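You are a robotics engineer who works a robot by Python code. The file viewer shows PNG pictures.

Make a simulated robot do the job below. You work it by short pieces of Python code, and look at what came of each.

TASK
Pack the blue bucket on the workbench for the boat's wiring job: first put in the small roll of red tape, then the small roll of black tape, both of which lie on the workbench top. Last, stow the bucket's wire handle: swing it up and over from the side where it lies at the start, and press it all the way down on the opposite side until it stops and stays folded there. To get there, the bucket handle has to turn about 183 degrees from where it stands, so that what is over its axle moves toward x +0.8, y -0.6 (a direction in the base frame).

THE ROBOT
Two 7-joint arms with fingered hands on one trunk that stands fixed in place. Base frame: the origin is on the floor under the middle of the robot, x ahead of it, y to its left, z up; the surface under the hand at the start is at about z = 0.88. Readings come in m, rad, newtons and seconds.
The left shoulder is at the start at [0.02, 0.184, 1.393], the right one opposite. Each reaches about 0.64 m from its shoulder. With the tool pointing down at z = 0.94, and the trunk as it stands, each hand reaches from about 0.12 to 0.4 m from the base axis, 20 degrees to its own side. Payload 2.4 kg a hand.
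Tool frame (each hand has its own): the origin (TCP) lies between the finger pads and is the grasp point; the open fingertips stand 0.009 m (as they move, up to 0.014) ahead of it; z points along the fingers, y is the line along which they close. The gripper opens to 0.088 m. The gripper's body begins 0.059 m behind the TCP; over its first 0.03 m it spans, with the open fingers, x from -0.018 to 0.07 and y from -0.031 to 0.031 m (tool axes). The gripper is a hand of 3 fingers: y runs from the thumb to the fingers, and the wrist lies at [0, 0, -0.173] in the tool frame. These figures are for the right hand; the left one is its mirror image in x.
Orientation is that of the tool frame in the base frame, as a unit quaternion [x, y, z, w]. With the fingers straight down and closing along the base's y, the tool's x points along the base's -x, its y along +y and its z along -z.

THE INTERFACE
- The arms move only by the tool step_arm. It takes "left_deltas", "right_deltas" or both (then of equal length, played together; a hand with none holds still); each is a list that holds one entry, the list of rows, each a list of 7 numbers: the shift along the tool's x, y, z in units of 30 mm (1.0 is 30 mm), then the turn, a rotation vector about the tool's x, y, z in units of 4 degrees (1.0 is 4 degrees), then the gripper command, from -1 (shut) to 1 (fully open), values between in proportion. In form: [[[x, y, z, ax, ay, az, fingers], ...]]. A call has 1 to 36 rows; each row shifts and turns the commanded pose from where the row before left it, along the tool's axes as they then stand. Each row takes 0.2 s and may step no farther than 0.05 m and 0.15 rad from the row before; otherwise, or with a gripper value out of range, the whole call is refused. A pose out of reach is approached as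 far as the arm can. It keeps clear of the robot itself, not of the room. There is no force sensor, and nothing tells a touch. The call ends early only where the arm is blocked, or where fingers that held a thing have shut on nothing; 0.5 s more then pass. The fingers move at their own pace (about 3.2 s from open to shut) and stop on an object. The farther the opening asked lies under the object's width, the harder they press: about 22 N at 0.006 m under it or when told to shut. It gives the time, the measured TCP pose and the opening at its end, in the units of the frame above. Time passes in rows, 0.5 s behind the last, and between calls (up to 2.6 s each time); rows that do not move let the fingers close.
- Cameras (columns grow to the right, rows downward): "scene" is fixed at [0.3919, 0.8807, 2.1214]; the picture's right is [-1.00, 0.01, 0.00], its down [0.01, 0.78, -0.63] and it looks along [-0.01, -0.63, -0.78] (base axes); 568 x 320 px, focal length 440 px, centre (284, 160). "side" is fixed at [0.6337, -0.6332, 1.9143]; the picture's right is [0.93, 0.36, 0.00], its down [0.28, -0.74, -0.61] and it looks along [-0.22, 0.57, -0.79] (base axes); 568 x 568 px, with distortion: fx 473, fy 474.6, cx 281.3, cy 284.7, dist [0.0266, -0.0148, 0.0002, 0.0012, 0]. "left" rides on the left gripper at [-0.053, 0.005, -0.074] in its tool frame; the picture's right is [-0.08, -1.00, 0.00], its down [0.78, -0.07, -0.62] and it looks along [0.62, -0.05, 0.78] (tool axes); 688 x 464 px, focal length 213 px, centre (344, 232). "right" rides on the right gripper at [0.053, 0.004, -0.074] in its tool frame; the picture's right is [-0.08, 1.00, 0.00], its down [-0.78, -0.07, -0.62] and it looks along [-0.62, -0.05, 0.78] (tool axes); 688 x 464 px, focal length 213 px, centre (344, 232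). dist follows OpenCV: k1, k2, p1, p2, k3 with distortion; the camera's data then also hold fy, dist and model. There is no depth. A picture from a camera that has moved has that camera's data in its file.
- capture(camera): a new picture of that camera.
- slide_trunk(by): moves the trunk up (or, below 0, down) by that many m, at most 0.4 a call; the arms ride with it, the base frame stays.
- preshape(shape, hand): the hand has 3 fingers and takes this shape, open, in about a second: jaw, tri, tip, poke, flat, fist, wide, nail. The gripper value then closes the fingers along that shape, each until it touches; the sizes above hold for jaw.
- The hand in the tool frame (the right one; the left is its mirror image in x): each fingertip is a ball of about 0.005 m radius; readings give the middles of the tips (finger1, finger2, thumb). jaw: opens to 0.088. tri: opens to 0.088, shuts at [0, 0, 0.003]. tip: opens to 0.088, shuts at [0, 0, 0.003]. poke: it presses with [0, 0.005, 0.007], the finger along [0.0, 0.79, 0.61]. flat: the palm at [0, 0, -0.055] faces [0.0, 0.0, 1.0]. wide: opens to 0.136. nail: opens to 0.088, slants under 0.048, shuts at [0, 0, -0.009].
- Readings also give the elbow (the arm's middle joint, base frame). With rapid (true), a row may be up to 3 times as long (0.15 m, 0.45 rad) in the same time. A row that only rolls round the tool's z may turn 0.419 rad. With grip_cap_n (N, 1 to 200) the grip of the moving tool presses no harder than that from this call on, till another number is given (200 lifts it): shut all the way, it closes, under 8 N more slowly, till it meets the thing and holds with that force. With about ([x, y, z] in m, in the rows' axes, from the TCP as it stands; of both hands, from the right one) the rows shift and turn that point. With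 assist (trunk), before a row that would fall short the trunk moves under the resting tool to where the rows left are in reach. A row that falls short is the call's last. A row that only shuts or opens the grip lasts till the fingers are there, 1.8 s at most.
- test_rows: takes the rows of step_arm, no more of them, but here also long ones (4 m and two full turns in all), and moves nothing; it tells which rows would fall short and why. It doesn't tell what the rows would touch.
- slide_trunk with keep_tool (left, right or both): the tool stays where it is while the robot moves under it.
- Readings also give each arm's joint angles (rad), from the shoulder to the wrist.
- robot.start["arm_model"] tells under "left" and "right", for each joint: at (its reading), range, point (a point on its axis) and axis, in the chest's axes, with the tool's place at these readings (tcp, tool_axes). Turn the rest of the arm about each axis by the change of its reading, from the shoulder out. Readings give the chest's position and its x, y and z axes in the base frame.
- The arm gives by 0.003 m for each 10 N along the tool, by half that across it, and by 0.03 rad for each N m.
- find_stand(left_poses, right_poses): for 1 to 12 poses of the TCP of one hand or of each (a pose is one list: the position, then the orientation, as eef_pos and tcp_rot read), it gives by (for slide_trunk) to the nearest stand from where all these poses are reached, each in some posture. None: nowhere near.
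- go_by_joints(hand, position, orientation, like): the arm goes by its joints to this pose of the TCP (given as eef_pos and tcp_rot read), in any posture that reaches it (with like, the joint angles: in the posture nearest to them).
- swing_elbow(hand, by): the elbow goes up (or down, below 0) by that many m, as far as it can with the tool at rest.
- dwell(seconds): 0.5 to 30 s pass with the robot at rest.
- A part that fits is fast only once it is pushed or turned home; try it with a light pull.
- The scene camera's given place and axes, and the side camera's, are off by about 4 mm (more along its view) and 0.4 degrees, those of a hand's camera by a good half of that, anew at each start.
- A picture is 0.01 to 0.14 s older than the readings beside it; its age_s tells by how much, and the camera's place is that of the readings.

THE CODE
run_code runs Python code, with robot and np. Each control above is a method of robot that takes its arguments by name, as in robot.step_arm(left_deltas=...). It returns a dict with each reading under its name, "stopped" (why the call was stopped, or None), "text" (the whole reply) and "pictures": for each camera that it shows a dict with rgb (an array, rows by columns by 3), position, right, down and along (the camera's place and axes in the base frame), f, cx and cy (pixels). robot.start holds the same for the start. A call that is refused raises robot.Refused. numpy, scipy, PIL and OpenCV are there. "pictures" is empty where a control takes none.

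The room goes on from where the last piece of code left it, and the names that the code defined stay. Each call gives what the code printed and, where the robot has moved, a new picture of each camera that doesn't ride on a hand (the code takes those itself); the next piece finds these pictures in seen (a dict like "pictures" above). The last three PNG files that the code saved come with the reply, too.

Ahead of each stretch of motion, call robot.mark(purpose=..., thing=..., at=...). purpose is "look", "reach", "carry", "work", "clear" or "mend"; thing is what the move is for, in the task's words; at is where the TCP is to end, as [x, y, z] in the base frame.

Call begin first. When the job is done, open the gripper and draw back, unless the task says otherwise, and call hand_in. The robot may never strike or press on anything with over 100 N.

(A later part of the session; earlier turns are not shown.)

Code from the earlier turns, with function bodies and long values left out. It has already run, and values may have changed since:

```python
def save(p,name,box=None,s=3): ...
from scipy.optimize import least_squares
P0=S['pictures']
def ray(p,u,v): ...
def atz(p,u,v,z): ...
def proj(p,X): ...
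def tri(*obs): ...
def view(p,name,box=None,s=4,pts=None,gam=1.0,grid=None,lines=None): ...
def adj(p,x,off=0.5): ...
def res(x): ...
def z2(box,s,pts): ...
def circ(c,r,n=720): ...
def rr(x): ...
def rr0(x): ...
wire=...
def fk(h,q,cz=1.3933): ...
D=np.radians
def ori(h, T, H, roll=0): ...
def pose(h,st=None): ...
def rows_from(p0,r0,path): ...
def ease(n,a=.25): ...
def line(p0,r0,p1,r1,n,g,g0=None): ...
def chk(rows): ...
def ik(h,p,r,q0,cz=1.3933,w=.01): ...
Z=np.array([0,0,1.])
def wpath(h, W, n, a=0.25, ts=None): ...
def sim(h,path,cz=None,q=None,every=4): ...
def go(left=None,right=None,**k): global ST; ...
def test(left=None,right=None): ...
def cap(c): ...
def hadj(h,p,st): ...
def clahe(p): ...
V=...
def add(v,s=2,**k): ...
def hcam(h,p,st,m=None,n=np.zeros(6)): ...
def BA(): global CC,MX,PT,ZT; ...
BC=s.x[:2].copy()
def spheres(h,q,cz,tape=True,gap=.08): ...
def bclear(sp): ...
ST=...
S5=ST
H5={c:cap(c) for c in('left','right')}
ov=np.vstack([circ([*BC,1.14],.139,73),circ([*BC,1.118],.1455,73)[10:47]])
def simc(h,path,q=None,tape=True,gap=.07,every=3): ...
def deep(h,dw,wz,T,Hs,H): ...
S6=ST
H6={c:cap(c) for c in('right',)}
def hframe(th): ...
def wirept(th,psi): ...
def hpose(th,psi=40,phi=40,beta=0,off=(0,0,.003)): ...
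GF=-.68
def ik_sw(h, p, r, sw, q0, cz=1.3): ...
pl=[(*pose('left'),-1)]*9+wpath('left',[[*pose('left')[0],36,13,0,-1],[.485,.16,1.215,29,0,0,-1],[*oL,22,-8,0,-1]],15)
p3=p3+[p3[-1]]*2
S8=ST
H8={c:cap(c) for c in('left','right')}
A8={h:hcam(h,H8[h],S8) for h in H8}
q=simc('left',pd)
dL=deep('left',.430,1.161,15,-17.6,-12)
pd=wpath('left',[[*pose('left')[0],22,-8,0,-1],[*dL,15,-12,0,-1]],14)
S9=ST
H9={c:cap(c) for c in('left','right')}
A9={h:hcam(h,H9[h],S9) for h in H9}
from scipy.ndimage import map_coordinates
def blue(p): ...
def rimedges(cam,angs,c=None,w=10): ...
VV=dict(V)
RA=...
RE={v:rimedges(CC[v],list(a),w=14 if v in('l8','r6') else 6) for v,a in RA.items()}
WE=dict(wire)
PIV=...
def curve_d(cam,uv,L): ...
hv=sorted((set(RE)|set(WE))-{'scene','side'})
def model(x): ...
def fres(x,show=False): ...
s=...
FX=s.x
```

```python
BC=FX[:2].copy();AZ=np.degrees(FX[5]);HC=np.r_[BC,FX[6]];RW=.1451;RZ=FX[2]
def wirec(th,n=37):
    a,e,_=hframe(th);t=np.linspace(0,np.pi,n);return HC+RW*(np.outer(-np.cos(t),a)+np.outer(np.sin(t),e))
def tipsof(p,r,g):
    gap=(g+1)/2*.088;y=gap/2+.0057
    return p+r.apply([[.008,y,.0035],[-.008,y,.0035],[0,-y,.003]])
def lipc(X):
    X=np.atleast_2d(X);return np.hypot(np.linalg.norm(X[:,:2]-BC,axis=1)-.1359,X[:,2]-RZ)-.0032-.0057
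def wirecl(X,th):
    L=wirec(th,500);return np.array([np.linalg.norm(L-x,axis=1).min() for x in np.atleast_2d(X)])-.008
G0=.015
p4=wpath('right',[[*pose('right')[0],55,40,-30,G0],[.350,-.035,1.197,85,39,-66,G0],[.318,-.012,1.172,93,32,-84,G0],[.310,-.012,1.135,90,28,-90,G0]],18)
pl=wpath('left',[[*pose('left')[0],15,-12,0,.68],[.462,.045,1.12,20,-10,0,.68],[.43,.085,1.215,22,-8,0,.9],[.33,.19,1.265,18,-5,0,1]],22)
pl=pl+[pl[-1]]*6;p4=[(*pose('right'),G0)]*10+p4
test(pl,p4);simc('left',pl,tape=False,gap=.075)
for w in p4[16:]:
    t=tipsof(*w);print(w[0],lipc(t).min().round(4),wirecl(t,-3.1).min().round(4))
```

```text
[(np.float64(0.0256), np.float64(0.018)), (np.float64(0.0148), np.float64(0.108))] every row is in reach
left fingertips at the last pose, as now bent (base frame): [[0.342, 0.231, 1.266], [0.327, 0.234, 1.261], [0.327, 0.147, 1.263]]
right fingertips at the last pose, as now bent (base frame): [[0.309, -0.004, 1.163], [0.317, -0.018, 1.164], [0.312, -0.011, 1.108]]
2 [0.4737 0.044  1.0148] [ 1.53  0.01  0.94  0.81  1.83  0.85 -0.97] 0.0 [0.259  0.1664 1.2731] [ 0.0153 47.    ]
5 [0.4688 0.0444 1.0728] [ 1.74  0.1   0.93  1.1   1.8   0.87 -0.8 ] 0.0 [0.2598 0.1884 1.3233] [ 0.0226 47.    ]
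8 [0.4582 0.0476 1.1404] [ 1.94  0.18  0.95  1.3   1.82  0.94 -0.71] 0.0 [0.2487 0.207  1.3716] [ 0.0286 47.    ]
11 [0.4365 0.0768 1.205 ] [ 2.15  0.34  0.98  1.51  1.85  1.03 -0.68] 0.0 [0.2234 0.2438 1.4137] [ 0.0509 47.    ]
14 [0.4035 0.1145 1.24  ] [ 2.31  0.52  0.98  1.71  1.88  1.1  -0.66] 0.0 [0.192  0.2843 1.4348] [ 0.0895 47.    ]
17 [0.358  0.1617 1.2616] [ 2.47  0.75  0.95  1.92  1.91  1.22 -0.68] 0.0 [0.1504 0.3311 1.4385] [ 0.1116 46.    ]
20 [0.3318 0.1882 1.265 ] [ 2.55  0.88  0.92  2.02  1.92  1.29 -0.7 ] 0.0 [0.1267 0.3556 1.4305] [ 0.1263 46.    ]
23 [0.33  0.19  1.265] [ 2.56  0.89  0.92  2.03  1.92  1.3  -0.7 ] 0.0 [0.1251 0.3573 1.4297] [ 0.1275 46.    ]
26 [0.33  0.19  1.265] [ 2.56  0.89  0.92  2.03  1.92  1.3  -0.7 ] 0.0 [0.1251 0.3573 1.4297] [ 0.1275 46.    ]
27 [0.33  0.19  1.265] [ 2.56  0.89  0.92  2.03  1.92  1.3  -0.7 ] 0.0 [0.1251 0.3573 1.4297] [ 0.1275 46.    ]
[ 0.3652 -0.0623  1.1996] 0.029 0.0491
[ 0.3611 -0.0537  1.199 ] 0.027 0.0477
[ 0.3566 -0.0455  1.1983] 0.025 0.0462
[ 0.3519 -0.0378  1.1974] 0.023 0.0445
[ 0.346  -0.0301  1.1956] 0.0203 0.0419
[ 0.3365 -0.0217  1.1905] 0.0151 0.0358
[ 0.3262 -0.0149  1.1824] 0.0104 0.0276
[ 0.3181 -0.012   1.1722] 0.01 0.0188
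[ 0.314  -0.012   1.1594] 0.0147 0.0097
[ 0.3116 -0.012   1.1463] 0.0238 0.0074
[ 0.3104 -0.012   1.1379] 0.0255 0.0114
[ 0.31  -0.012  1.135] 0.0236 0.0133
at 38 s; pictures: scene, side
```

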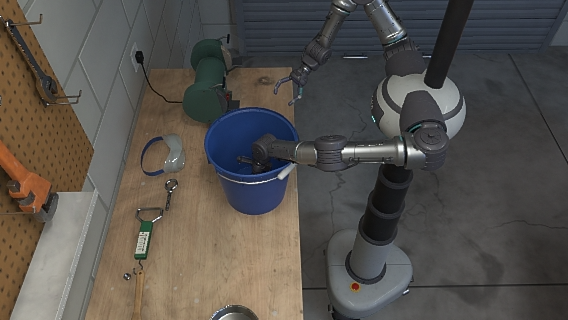

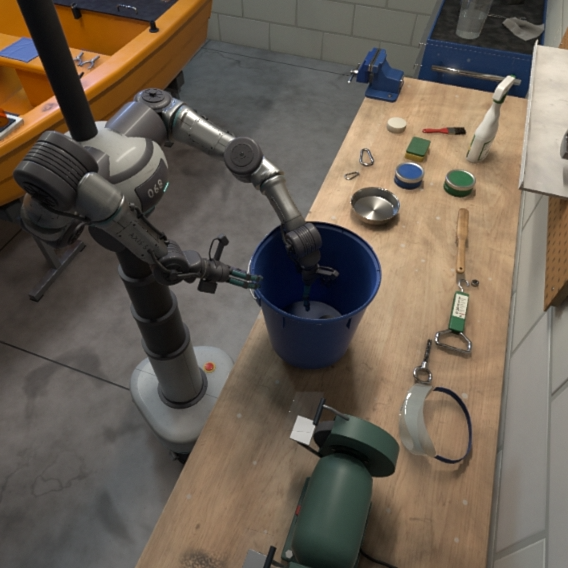

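```python
PSI=45
def sweep_pose(th,gam=None,g=None,extra=0):
    a,e,n=hframe(th);rho=-a*np.cos(D(PSI))+e*np.sin(D(PSI))
    if gam is None: gam=np.interp(th,[-3,12,15,30,140,160,170,183],[10,12,10,-20,-20,0,12,14])
    if g is None: g=np.interp(th,[14,60],[G0,GF])
    thh=np.interp(th,[0,15,40,160,180],[0,10,40,160,178])
    r=hpose(thh,PSI,np.interp(th,[0,180],[21.9,21]),np.interp(th,[70,160],[0,-22]))[1]
    T=wirept(th,PSI)+(.008+extra)*(-n*np.cos(D(gam))+rho*np.sin(D(gam)))
    return T-r.apply([0,-((g+1)/4*.088+.0057),.003]),r,float(g)
for th in(-6,-3,4,9,12,14,17,22,30,60,90,120,140,150,155,160,165,170,174,177,180,183):
    w=sweep_pose(th);t=tipsof(*w)
    print(th,w[0],w[1].apply(Z).round(2),'r',np.linalg.norm(t[2,:2]-BC).round(4),'z',t[2,2].round(4),'lip',(lipc(t)*1e3).round(1),'wire',(wirecl(t,th)*1e3).round(1))
sw=[sweep_pose(t) for t in(-6,12,30,50,70,90,110,130,150,165,175,184)]
test(pl[::2][:14]+[pl[-1]]*16,p4[10:]+sw)
```

```text
-6 [ 0.3263 -0.0074  1.1343] [ 0.88  0.47 -0.  ] r 0.1455 z 1.1063 lip [16.6 14.2 26.3] wire [40.6 39.4  0. ]
-3 [ 0.3257 -0.0069  1.1397] [ 0.88  0.47 -0.  ] r 0.1461 z 1.1116 lip [21.6 19.5 21.3] wire [40.5 39.9  0. ]
4 [ 0.3259 -0.0072  1.1524] [ 0.88  0.47 -0.02] r 0.1468 z 1.1243 lip [33.4 31.4 10.3] wire [40.3 40.4  0. ]
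9 [ 0.3273 -0.0085  1.1614] [ 0.88  0.47 -0.04] r 0.1467 z 1.1334 lip [41.8 39.5  3.8] wire [40.2 40.5  0. ]
12 [ 0.3285 -0.0095  1.1668] [ 0.88  0.47 -0.05] r 0.1463 z 1.1388 lip [46.9 44.3  1.6] wire [40.2 40.6  0. ]
14 [ 0.3296 -0.0102  1.1702] [ 0.88  0.47 -0.06] r 0.1458 z 1.1424 lip [50.2 47.5  1.2] wire [40.1 40.6  0. ]
17 [ 0.332  -0.0116  1.1741] [ 0.88  0.48 -0.08] r 0.1444 z 1.1475 lip [52.9 49.7  2.4] wire [37.9 38.5  0. ]
22 [ 0.3368 -0.0144  1.1802] [ 0.87  0.48 -0.12] r 0.1414 z 1.1558 lip [57.3 53.   7.8] wire [34.5 35.2  0. ]
30 [ 0.3451 -0.0194  1.1893] [ 0.85  0.5  -0.17] r 0.1357 z 1.1688 lip [64.3 58.  19.7] wire [29.6 30.5  0. ]
60 [ 0.3718 -0.0418  1.2157] [ 0.74  0.59 -0.32] r 0.1156 z 1.2083 lip [83.8 70.6 62.3] wire [10. 11.  0.]
90 [ 0.4104 -0.0756  1.2271] [ 0.66  0.65 -0.36] r 0.1009 z 1.2256 lip [91.  75.  83.5] wire [10.  10.4  0. ]
120 [ 0.4479 -0.109   1.2117] [ 0.59  0.69 -0.41] r 0.1098 z 1.2159 lip [63.3 50.5 71.2] wire [10.2  9.5  0. ]
140 [ 0.4674 -0.1266  1.1883] [ 0.52  0.73 -0.45] r 0.1239 z 1.1954 lip [34.4 24.6 47.7] wire [10.4  9.   0. ]
150 [ 0.4745 -0.1344  1.1743] [ 0.47  0.75 -0.46] r 0.1319 z 1.1826 lip [21.1 12.4 33.7] wire [10.8  8.6  0. ]
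155 [ 0.4774 -0.1377  1.1666] [ 0.44  0.77 -0.46] r 0.1356 z 1.1753 lip [15.7  7.7 26.3] wire [11.1  8.6  0. ]
160 [ 0.4798 -0.1407  1.1584] [ 0.41  0.78 -0.47] r 0.1389 z 1.1675 lip [12.7  5.9 18.7] wire [11.6  8.7  0. ]
165 [ 0.4818 -0.1432  1.1497] [ 0.39  0.8  -0.45] r 0.142 z 1.1593 lip [13.   7.9 11.3] wire [12.2  9.1  0. ]
170 [ 0.4833 -0.1452  1.1407] [ 0.36  0.83 -0.43] r 0.1447 z 1.1507 lip [16.9 13.2  4.8] wire [12.8  9.7  0. ]
174 [ 0.484  -0.1459  1.1333] [ 0.34  0.84 -0.41] r 0.1459 z 1.1435 lip [21.3 18.2  1.6] wire [12.9  9.8  0. ]
177 [ 0.4843 -0.1462  1.1277] [ 0.33  0.86 -0.4 ] r 0.1465 z 1.1381 lip [25.3 22.4  1.9] wire [13.   9.9  0. ]
180 [ 0.4843 -0.1463  1.1221] [ 0.31  0.87 -0.39] r 0.147 z 1.1327 lip [29.7 26.8  4.4] wire [13. 10.  0.]
183 [ 0.4846 -0.1465  1.1167] [ 0.31  0.87 -0.39] r 0.1472 z 1.1272 lip [34.3 31.8  8.2] wire [13.2 10.5  0. ]
[(np.float64(0.0509), np.float64(0.033)), (np.float64(0.0352), np.float64(0.384))] every row is in reach
left fingertips at the last pose, as now bent (base frame): [[0.342, 0.231, 1.266], [0.327, 0.233, 1.261], [0.327, 0.147, 1.263]]
right fingertips at the last pose, as now bent (base frame): [[0.49, -0.156, 1.089], [0.475, -0.151, 1.088], [0.488, -0.134, 1.14]]
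at 38 s; pictures: scene, side
```

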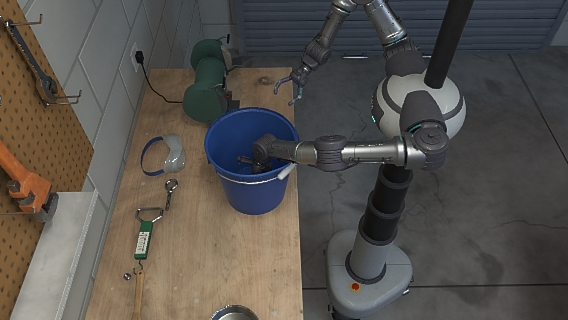

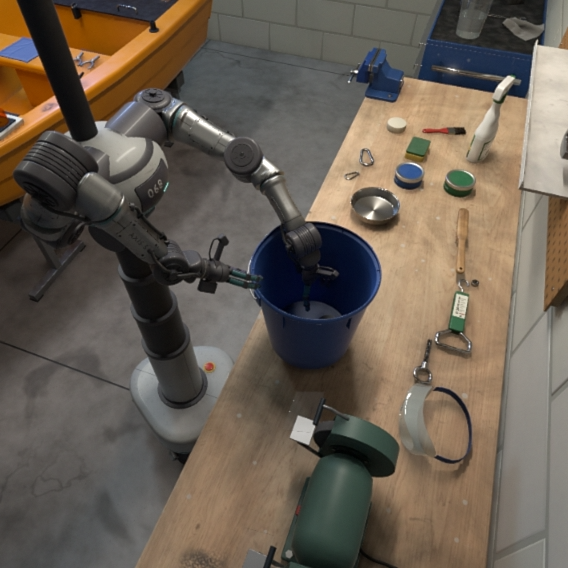

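```python
robot.mark(purpose='reach',thing="the bucket's wire handle",at=[.326,-.007,1.135])
go(pl,p4)
def look(names=('left','right')):
    return {h:hcam(h,cap(h),ST) for h in names}
S10=ST;A10=look()
p,r=pose('right');tp=p+r.apply(ST['right_fingertips']);print(p-p4[-1][0],(r.inv()*p4[-1][1]).as_rotvec(),tp)
ov=np.vstack([circ([*BC,RZ],.139,73),wirec(-3.1),tp])
view(A10['left'],'a.png',None,2,gam=.8,pts=ov);view(A10['right'],'b.png',None,2,gam=.7,pts=ov)
```

```text
None 
 time: 43.7
left_eef_pos: [0.328, 0.1909, 1.2641]
left_tcp_rot: [0.046, 0.987, -0.005, 0.155]
left_finger_gap: 0.0863
left_shape: jaw
left_fingertips: [[-0.0087, 0.0497, 0.0034], [0.0073, 0.0485, 0.0025], [0.0003, -0.0501, 0.003]]
left_joint angles: [2.594, 0.874, 0.88, 2.026, 1.939, 1.276, -0.717]
left_elbow: [0.122, 0.3573, 1.4354]
right_eef_pos: [0.3091, -0.0128, 1.1353]
right_tcp_rot: [0.364, 0.607, 0.604, 0.366]
right_finger_gap: 0.0447
right_shape: jaw
right_fingertips: [[0.0081, 0.0272, 0.0035], [-0.0081, 0.0282, 0.0042], [0.0001, -0.0276, 0.0035]]
right_joint angles: [1.782, -0.105, 0.401, 2.323, -0.3, 1.97, -0.51]
right_elbow: [0.2551, -0.148, 1.3214]
left joints allow a turn about the tool's z of: [2.269, -4.014]
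right joints allow a turn about the tool's z of: [5.76, -2.793]
trunk travel left (down, up): [-0.513, 0.317]
chest position: [0.0008, -0.0014, 1.2987]
chest axes: [[1.0, 0.0, -0.0002], [0.0, 1.0, -0.0001], [0.0002, 0.0001, 1.0]]
[-0.0009 -0.0008  0.0003] [-0.0022  0.0029  0.0046] [[ 0.3084 -0.0039  1.1625]
 [ 0.3166 -0.0179  1.1635]
 [ 0.3122 -0.0112  1.1077]]
at 44 s; pictures: scene, side, a.png, b.png
```

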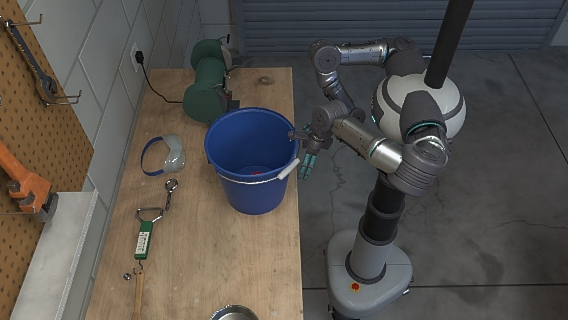

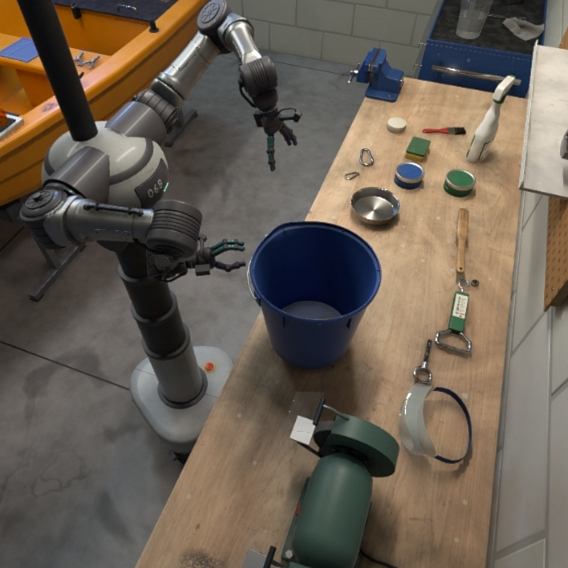

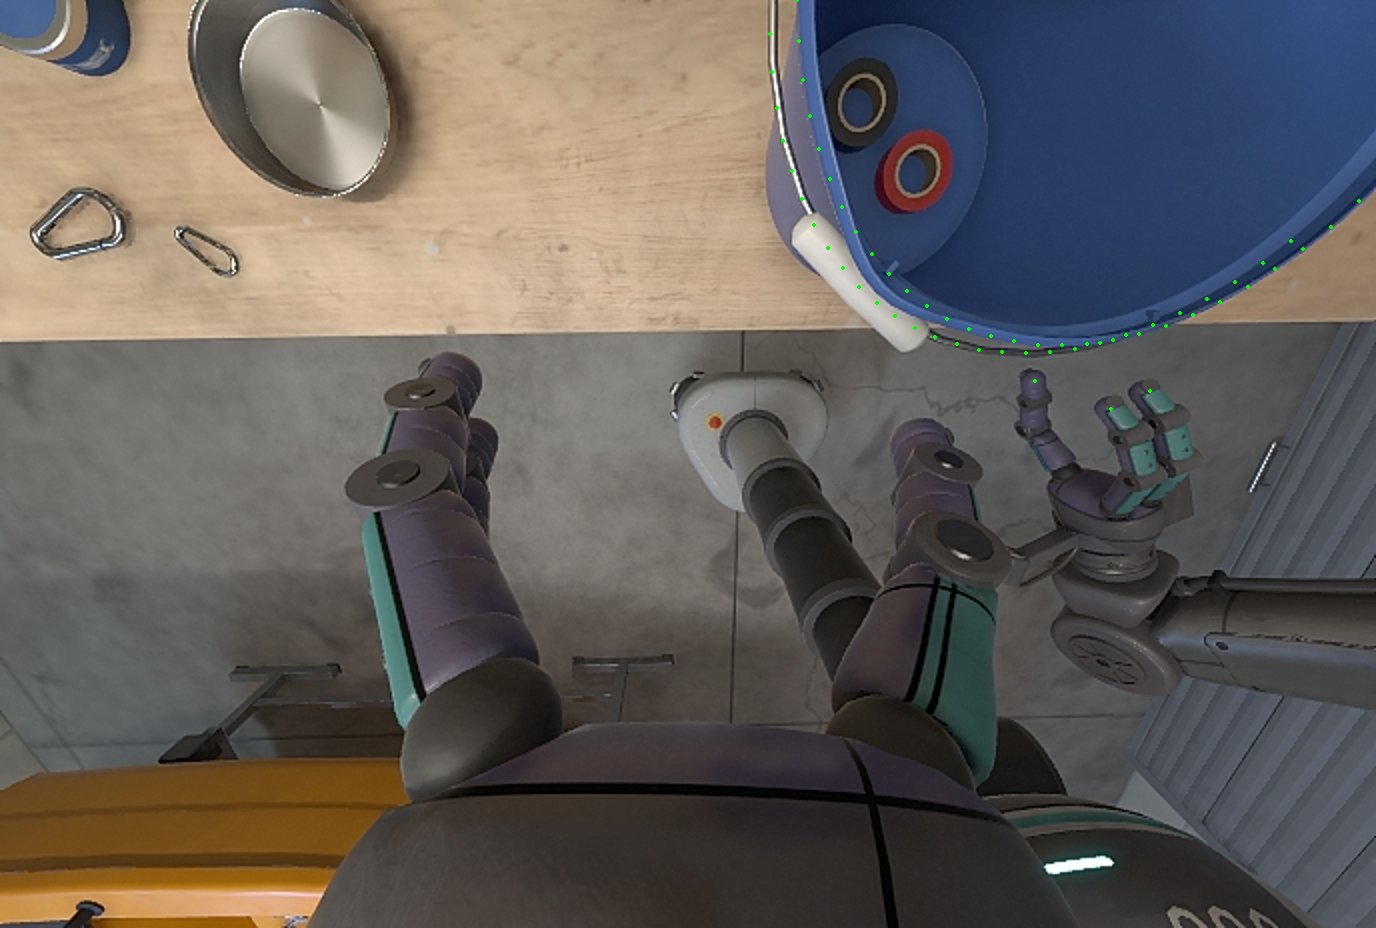

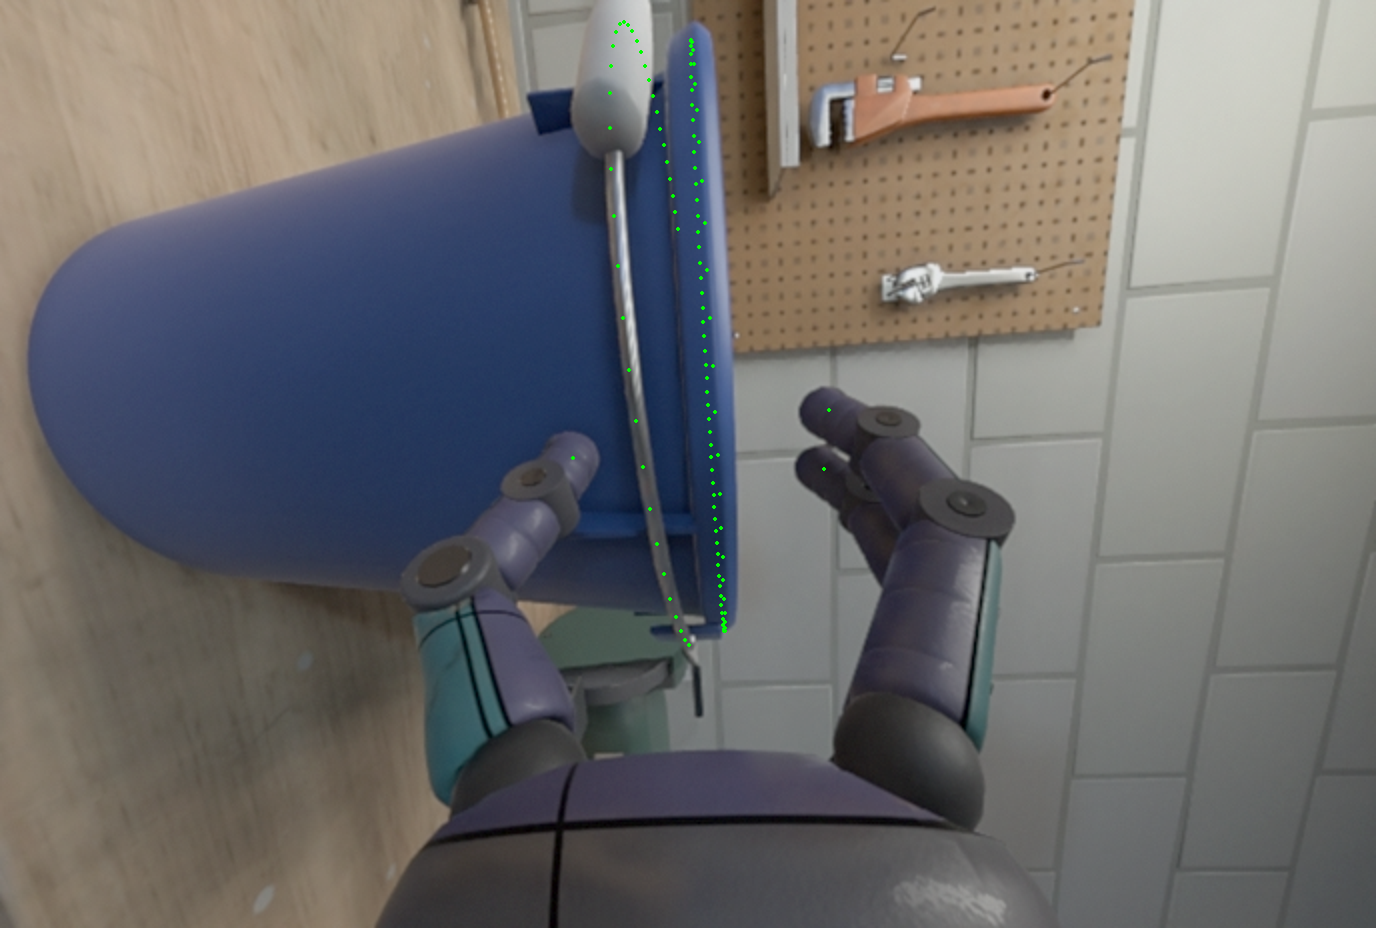

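```python
view(A10['left'],'a.png',(455,145,605,235),9,gam=.6,pts=ov)
SD=adj(seen['side'],MX['side']);view(SD,'b.png',(215,230,285,310),14,gam=.6,pts=ov)
def fres2(x):
    r=fres(x);r[-1]=(x[4]-.005)/.0001;return r
s=least_squares(fres2,FX,x_scale=.001,loss='soft_l1',max_nfev=12);print(s.cost,s.x[:10],np.degrees(s.x[[5,9]]))
```

```text
33.5689442891844 [ 0.4739  0.0075  1.1394  0.1341  0.005   0.8714  1.1249  0.145   0.1454
 -0.0544] [49.9262 -3.1153]
at 44 s; pictures: a.png, b.png
```

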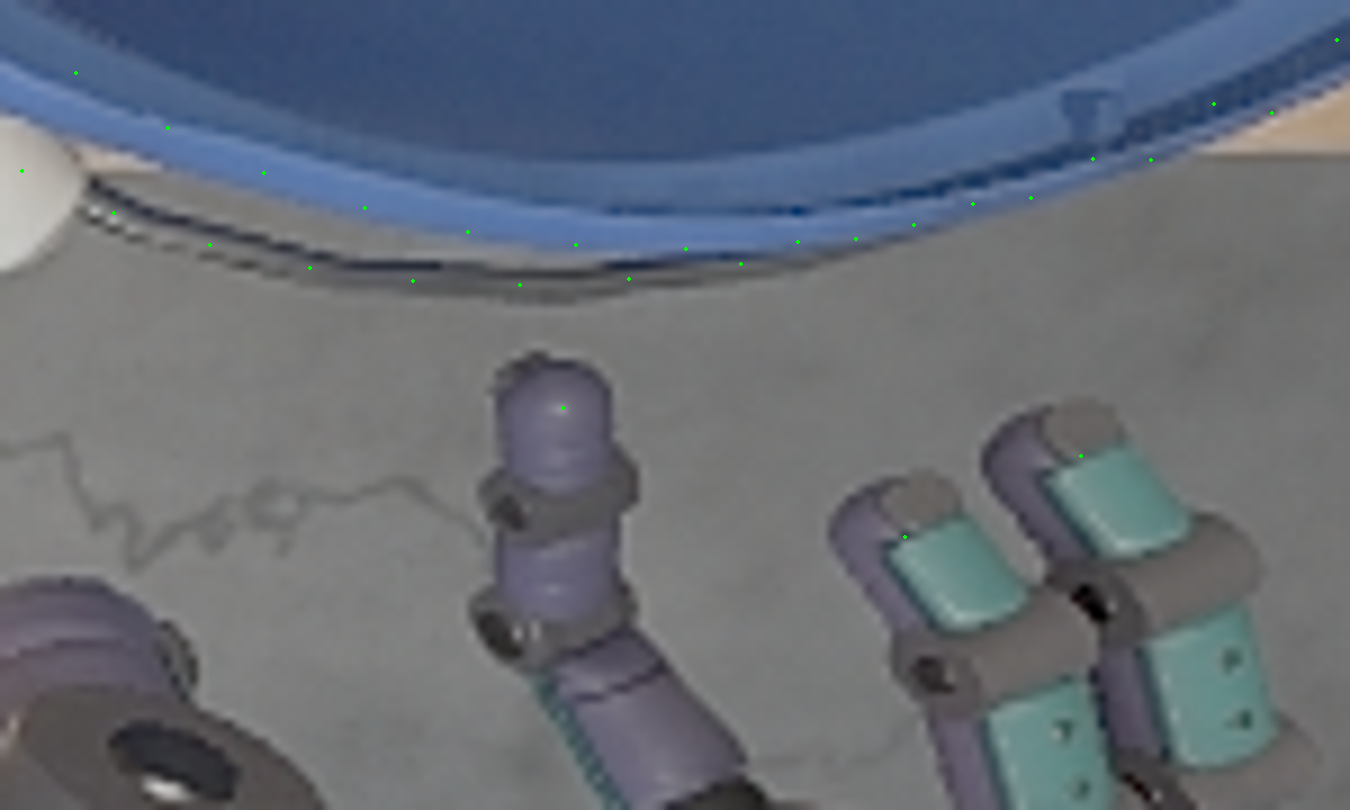

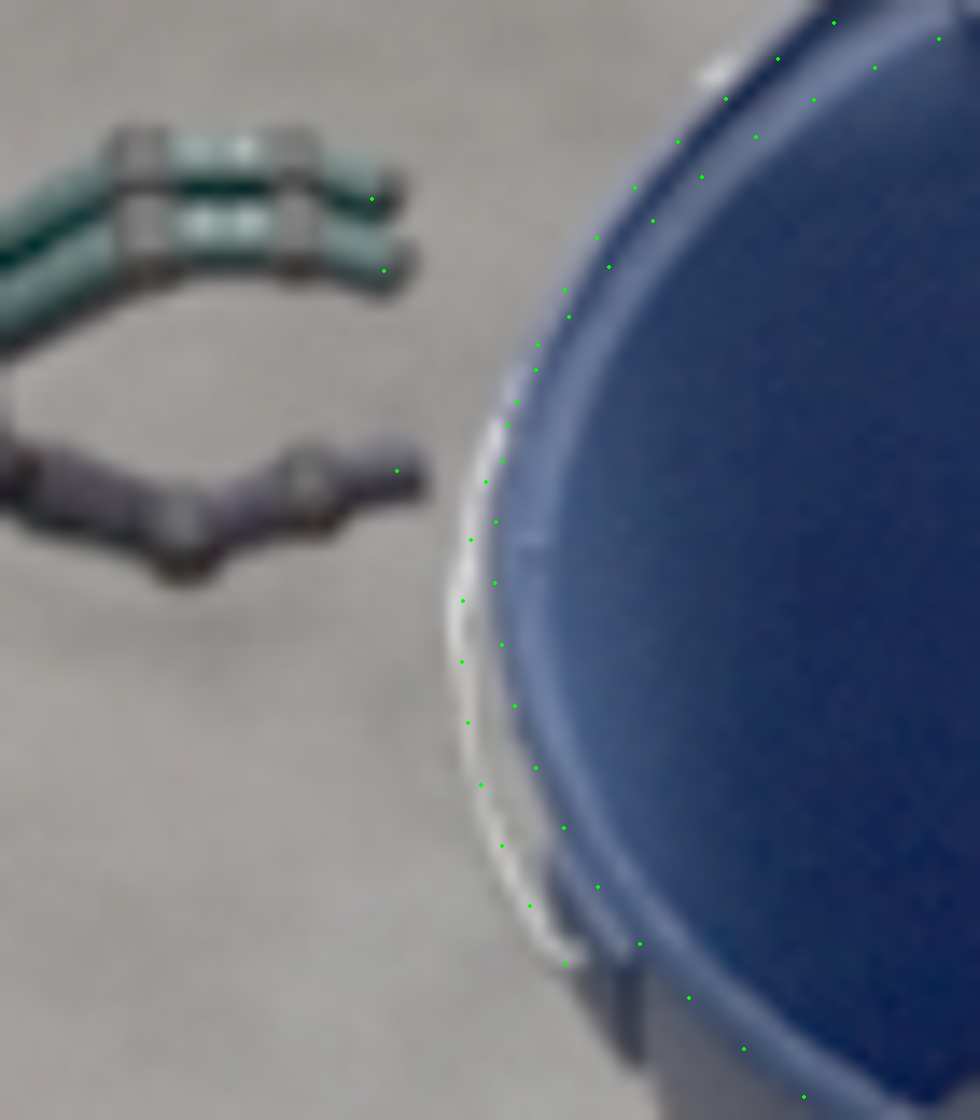

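```python
RZ=1.1394
def lipc(X):
    X=np.atleast_2d(X);return np.hypot(np.linalg.norm(X[:,:2]-BC,axis=1)-.1341,X[:,2]-RZ)-.005-.0057
w0=sweep_pose(-5.5)
path=line(*pose('right'),w0[0],w0[1],4,G0)+[sweep_pose(t) for t in(-4,-2,0.5,3,5.5,7)]
test(None,path)
robot.mark(purpose='work',thing="the bucket's wire handle",at=[float(v) for v in sweep_pose(181)[0]])
go(None,path)
def check(th,want=None,lb=(400,90,620,240),ls=6,sb=(200,150,400,380),ss=5):
    global AL,SD,ov,tp
    AL=look();SD=adj(cap('side'),MX['side'])
    p,r=pose('right');tp=p+r.apply(ST['right_fingertips'])
    if want is not None:print('err',p-want[0],(r.inv()*want[1]).as_rotvec())
    print('thumb',tp[2],np.linalg.norm(tp[2,:2]-BC),lipc(tp),wirecl(tp,th))
    ov=np.vstack([circ([*BC,RZ],.139,73),wirec(th),tp])
    view(AL['left'],'a.png',lb,ls,gam=.7,pts=ov);view(AL['right'],'b.png',None,2,gam=.7,pts=ov);view(SD,'c.png',sb,ss,gam=.7,pts=ov)
check(7,path[-1])
```

```text
[(np.float64(0.006), np.float64(0.029))] every row is in reach
right fingertips at the last pose, as now bent (base frame): [[0.328, 0.0, 1.186], [0.336, -0.014, 1.185], [0.328, -0.005, 1.13]]
None 
 time: 46.2
left_eef_pos: [0.3281, 0.1909, 1.264]
left_tcp_rot: [0.046, 0.987, -0.005, 0.155]
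left_finger_gap: 0.0863
left_shape: jaw
left_fingertips: [[-0.0087, 0.0497, 0.0034], [0.0073, 0.0485, 0.0025], [0.0003, -0.0501, 0.003]]
left_joint angles: [2.594, 0.874, 0.88, 2.026, 1.939, 1.276, -0.717]
left_elbow: [0.122, 0.3573, 1.4354]
right_eef_pos: [0.3279, -0.0072, 1.1586]
right_tcp_rot: [0.391, 0.601, 0.613, 0.332]
right_finger_gap: 0.0448
right_shape: jaw
right_fingertips: [[0.0081, 0.0272, 0.0035], [-0.0081, 0.0282, 0.0042], [0.0004, -0.0289, 0.0029]]
right_joint angles: [1.915, -0.03, 0.469, 2.349, -0.267, 1.808, -0.438]
right_elbow: [0.252, -0.166, 1.3592]
right joints allow a turn about the tool's z of: [5.76, -2.967]
trunk travel left (down, up): [-0.513, 0.317]
chest position: [0.0009, -0.0015, 1.2987]
chest axes: [[1.0, 0.0, -0.0003], [0.0, 1.0, -0.0001], [0.0003, 0.0001, 1.0]]
err [0.0012 0.0007 0.0008] [ 0.0017 -0.0066 -0.0046]
thumb [ 0.3284 -0.0038  1.1298] 0.1458753312425149 [0.0375 0.036  0.0045] [ 0.0402  0.0415 -0.0001]
at 46 s; pictures: scene, side, a.png, b.png, c.png
```

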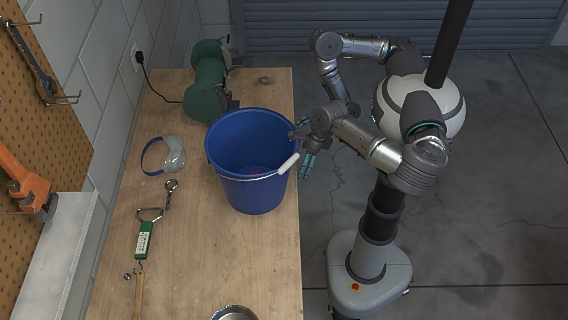

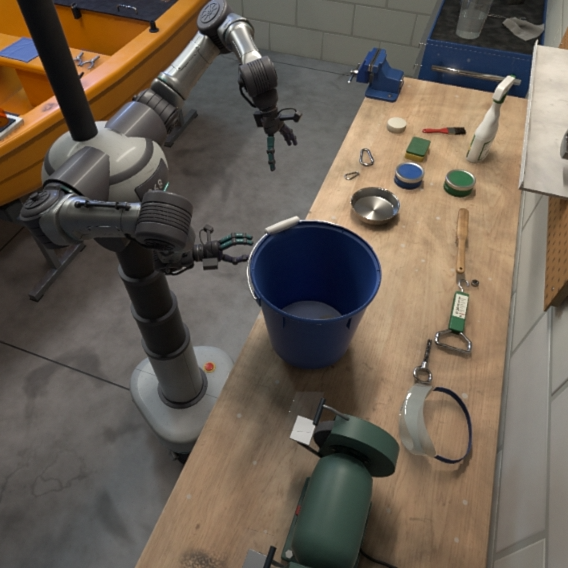

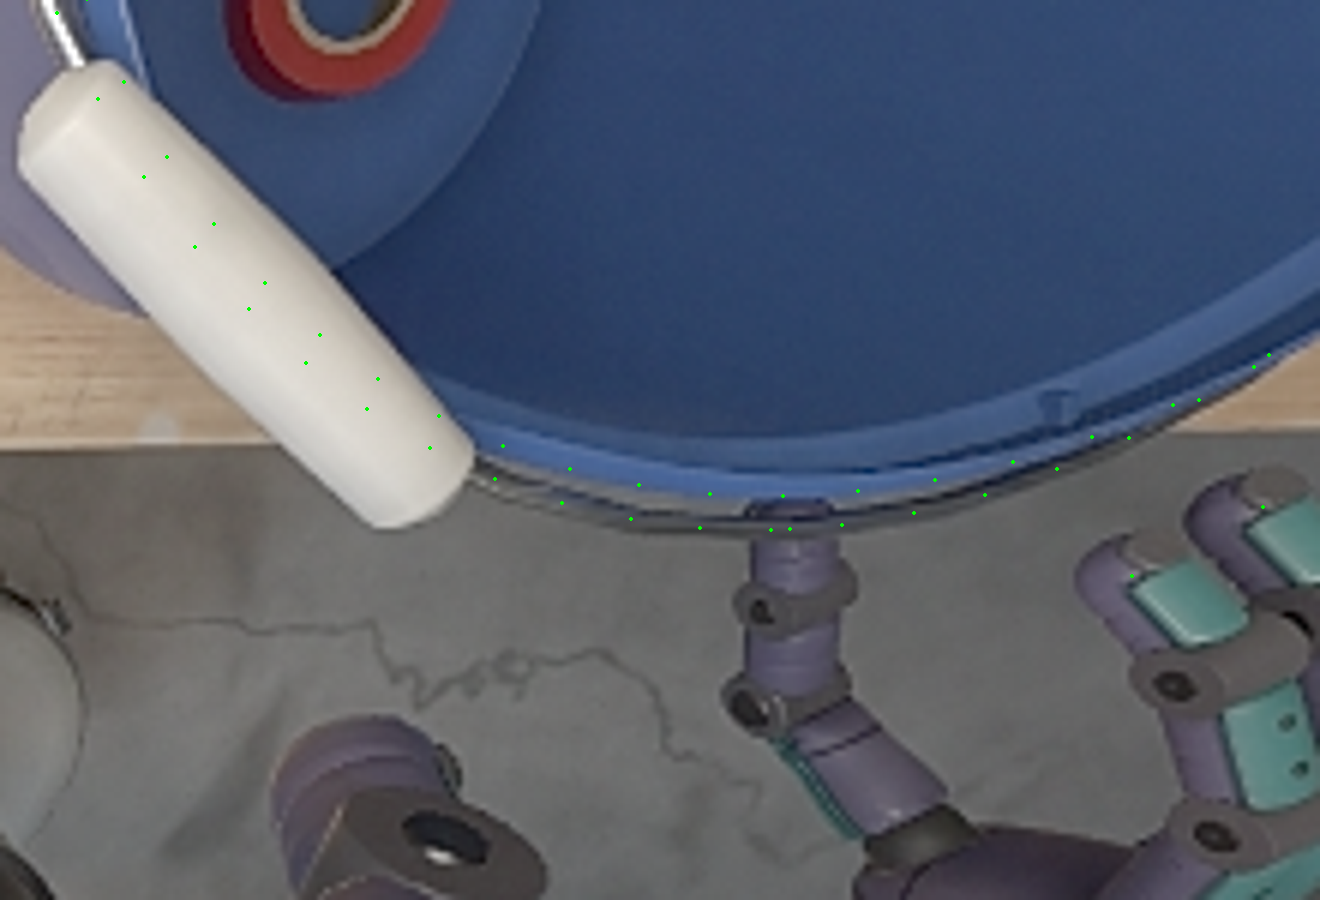

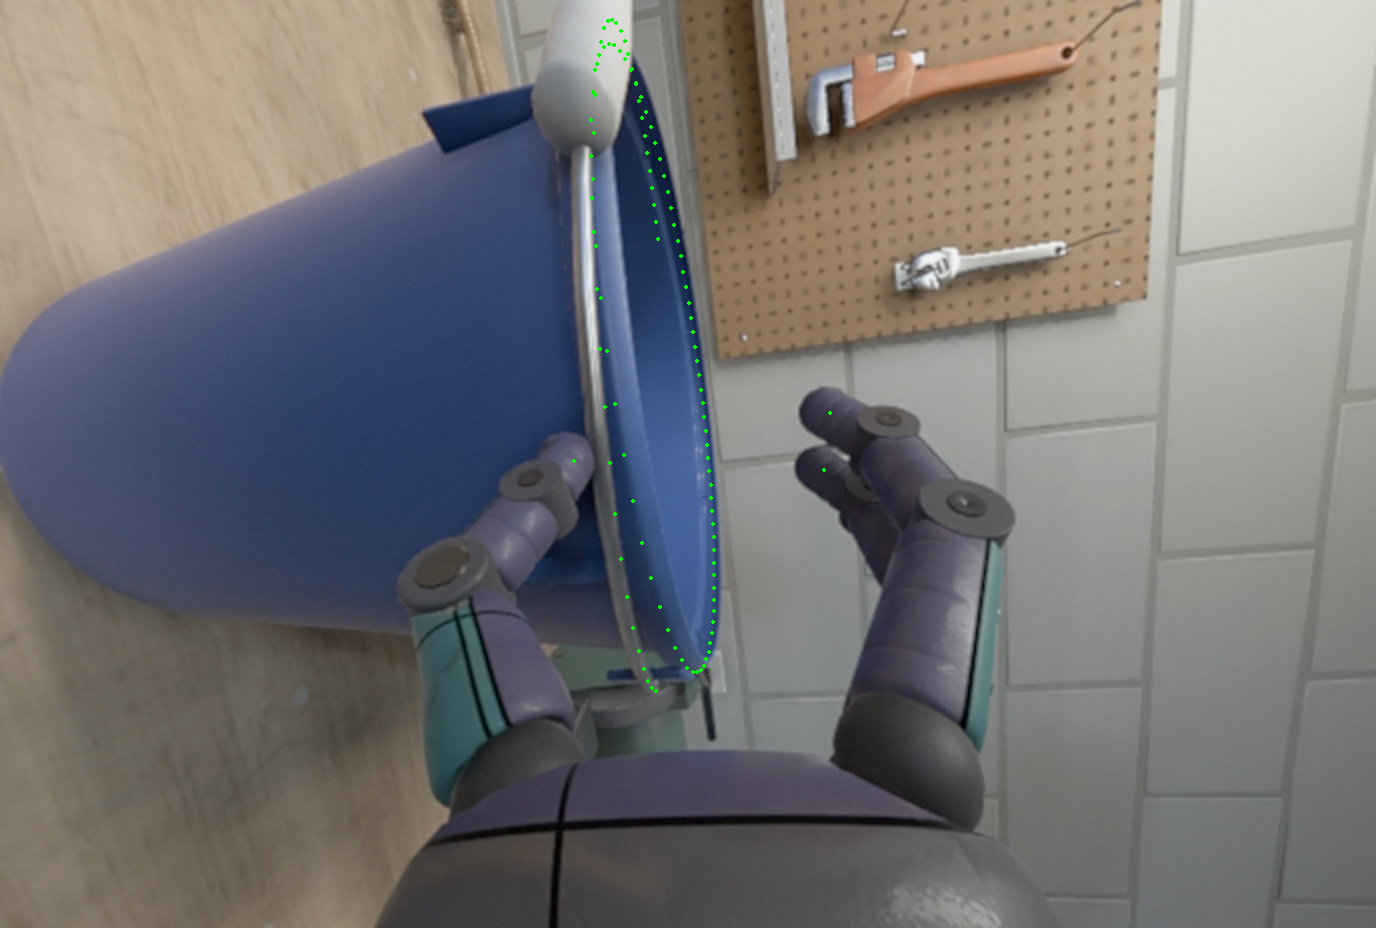

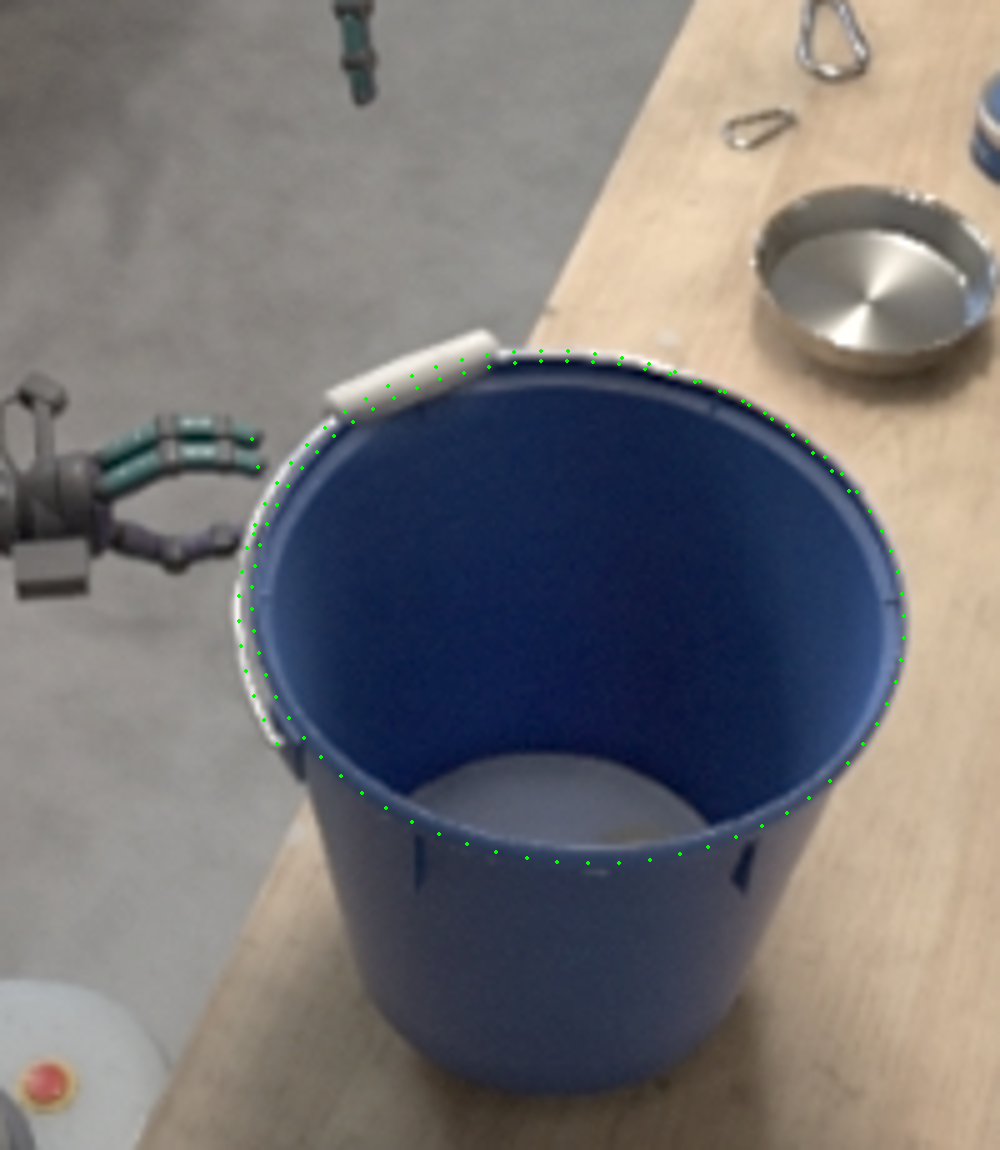

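```python
def sweep_pose(th,gam=None,g=None,extra=0):
    a,e,n=hframe(th);rho=-a*np.cos(D(PSI))+e*np.sin(D(PSI))
    if gam is None: gam=np.interp(th,[7,12,16.5,32,140,160,170,183],[12,15,17,-25,-25,0,12,14])
    if g is None: g=np.interp(th,[17,60],[G0,GF])
    thh=np.interp(th,[0,15,40,160,180],[0,10,40,160,178])
    r=hpose(thh,PSI,np.interp(th,[0,180],[21.9,21]),np.interp(th,[90,135,175],[0,-4,-20]))[1]
    T=wirept(th,PSI)+(.008+extra)*(-n*np.cos(D(gam))+rho*np.sin(D(gam)))
    return T-r.apply([0,-((g+1)/4*.088+.0057),.003]),r,float(g)
path=[sweep_pose(t) for t in[9,11.5,14,16.5,19.5,23,27,*range(32,129,6),132,135]]
t=robot.test_rows(right_deltas=[rows_from(*pose('right'),path)]);print(t['text'],chk(rows_from(*pose('right'),path)))
print([lipc(tipsof(*w)[2]-[0,0,.0015]).round(4) for w in path[:7]])
if 'every row' in t['text']:
    go(None,path);check(135,path[-1],lb=None,ls=1.5)
```

```text
every row is in reach
right fingertips at the last pose, as now bent (base frame): [[0.485, -0.133, 1.178], [0.474, -0.132, 1.167], [0.45, -0.104, 1.212]] (np.float64(0.0106), np.float64(0.126))
[array([0.0041]), array([0.0023]), array([0.0017]), array([0.0027]), array([0.0042]), array([0.0076]), array([0.0128])]
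None 
 time: 51.8
left_eef_pos: [0.3282, 0.1907, 1.264]
left_tcp_rot: [0.046, 0.987, -0.005, 0.155]
left_finger_gap: 0.0863
left_shape: jaw
left_fingertips: [[-0.0087, 0.0497, 0.0034], [0.0073, 0.0485, 0.0025], [0.0003, -0.0501, 0.003]]
left_joint angles: [2.594, 0.874, 0.88, 2.026, 1.939, 1.276, -0.717]
left_elbow: [0.122, 0.3573, 1.4354]
right_eef_pos: [0.4631, -0.1207, 1.1925]
right_tcp_rot: [0.799, 0.115, 0.346, -0.479]
right_finger_gap: 0.0146
right_shape: jaw
right_fingertips: [[0.0077, 0.0121, 0.0034], [-0.008, 0.0114, 0.0035], [0.0007, -0.0131, 0.0025]]
right_joint angles: [1.731, 0.86, 1.086, 1.44, 0.131, -0.534, 0.648]
right_elbow: [0.1922, -0.3505, 1.3137]
right joints allow a turn about the tool's z of: [2.967, -4.363]
trunk travel left (down, up): [-0.513, 0.317]
chest position: [0.001, -0.0017, 1.2987]
chest axes: [[1.0, 0.0, -0.0004], [0.0, 1.0, 0.0001], [0.0004, -0.0001, 1.0]]
err [-0.0018 -0.0001 -0.0006] [-0.0009 -0.0028  0.0037]
thumb [ 0.458  -0.1119  1.2012] 0.12051472747167437 [0.0382 0.0284 0.0526] [0.009  0.0092 0.0006]
at 52 s; pictures: scene, side, a.png, b.png, c.png
```

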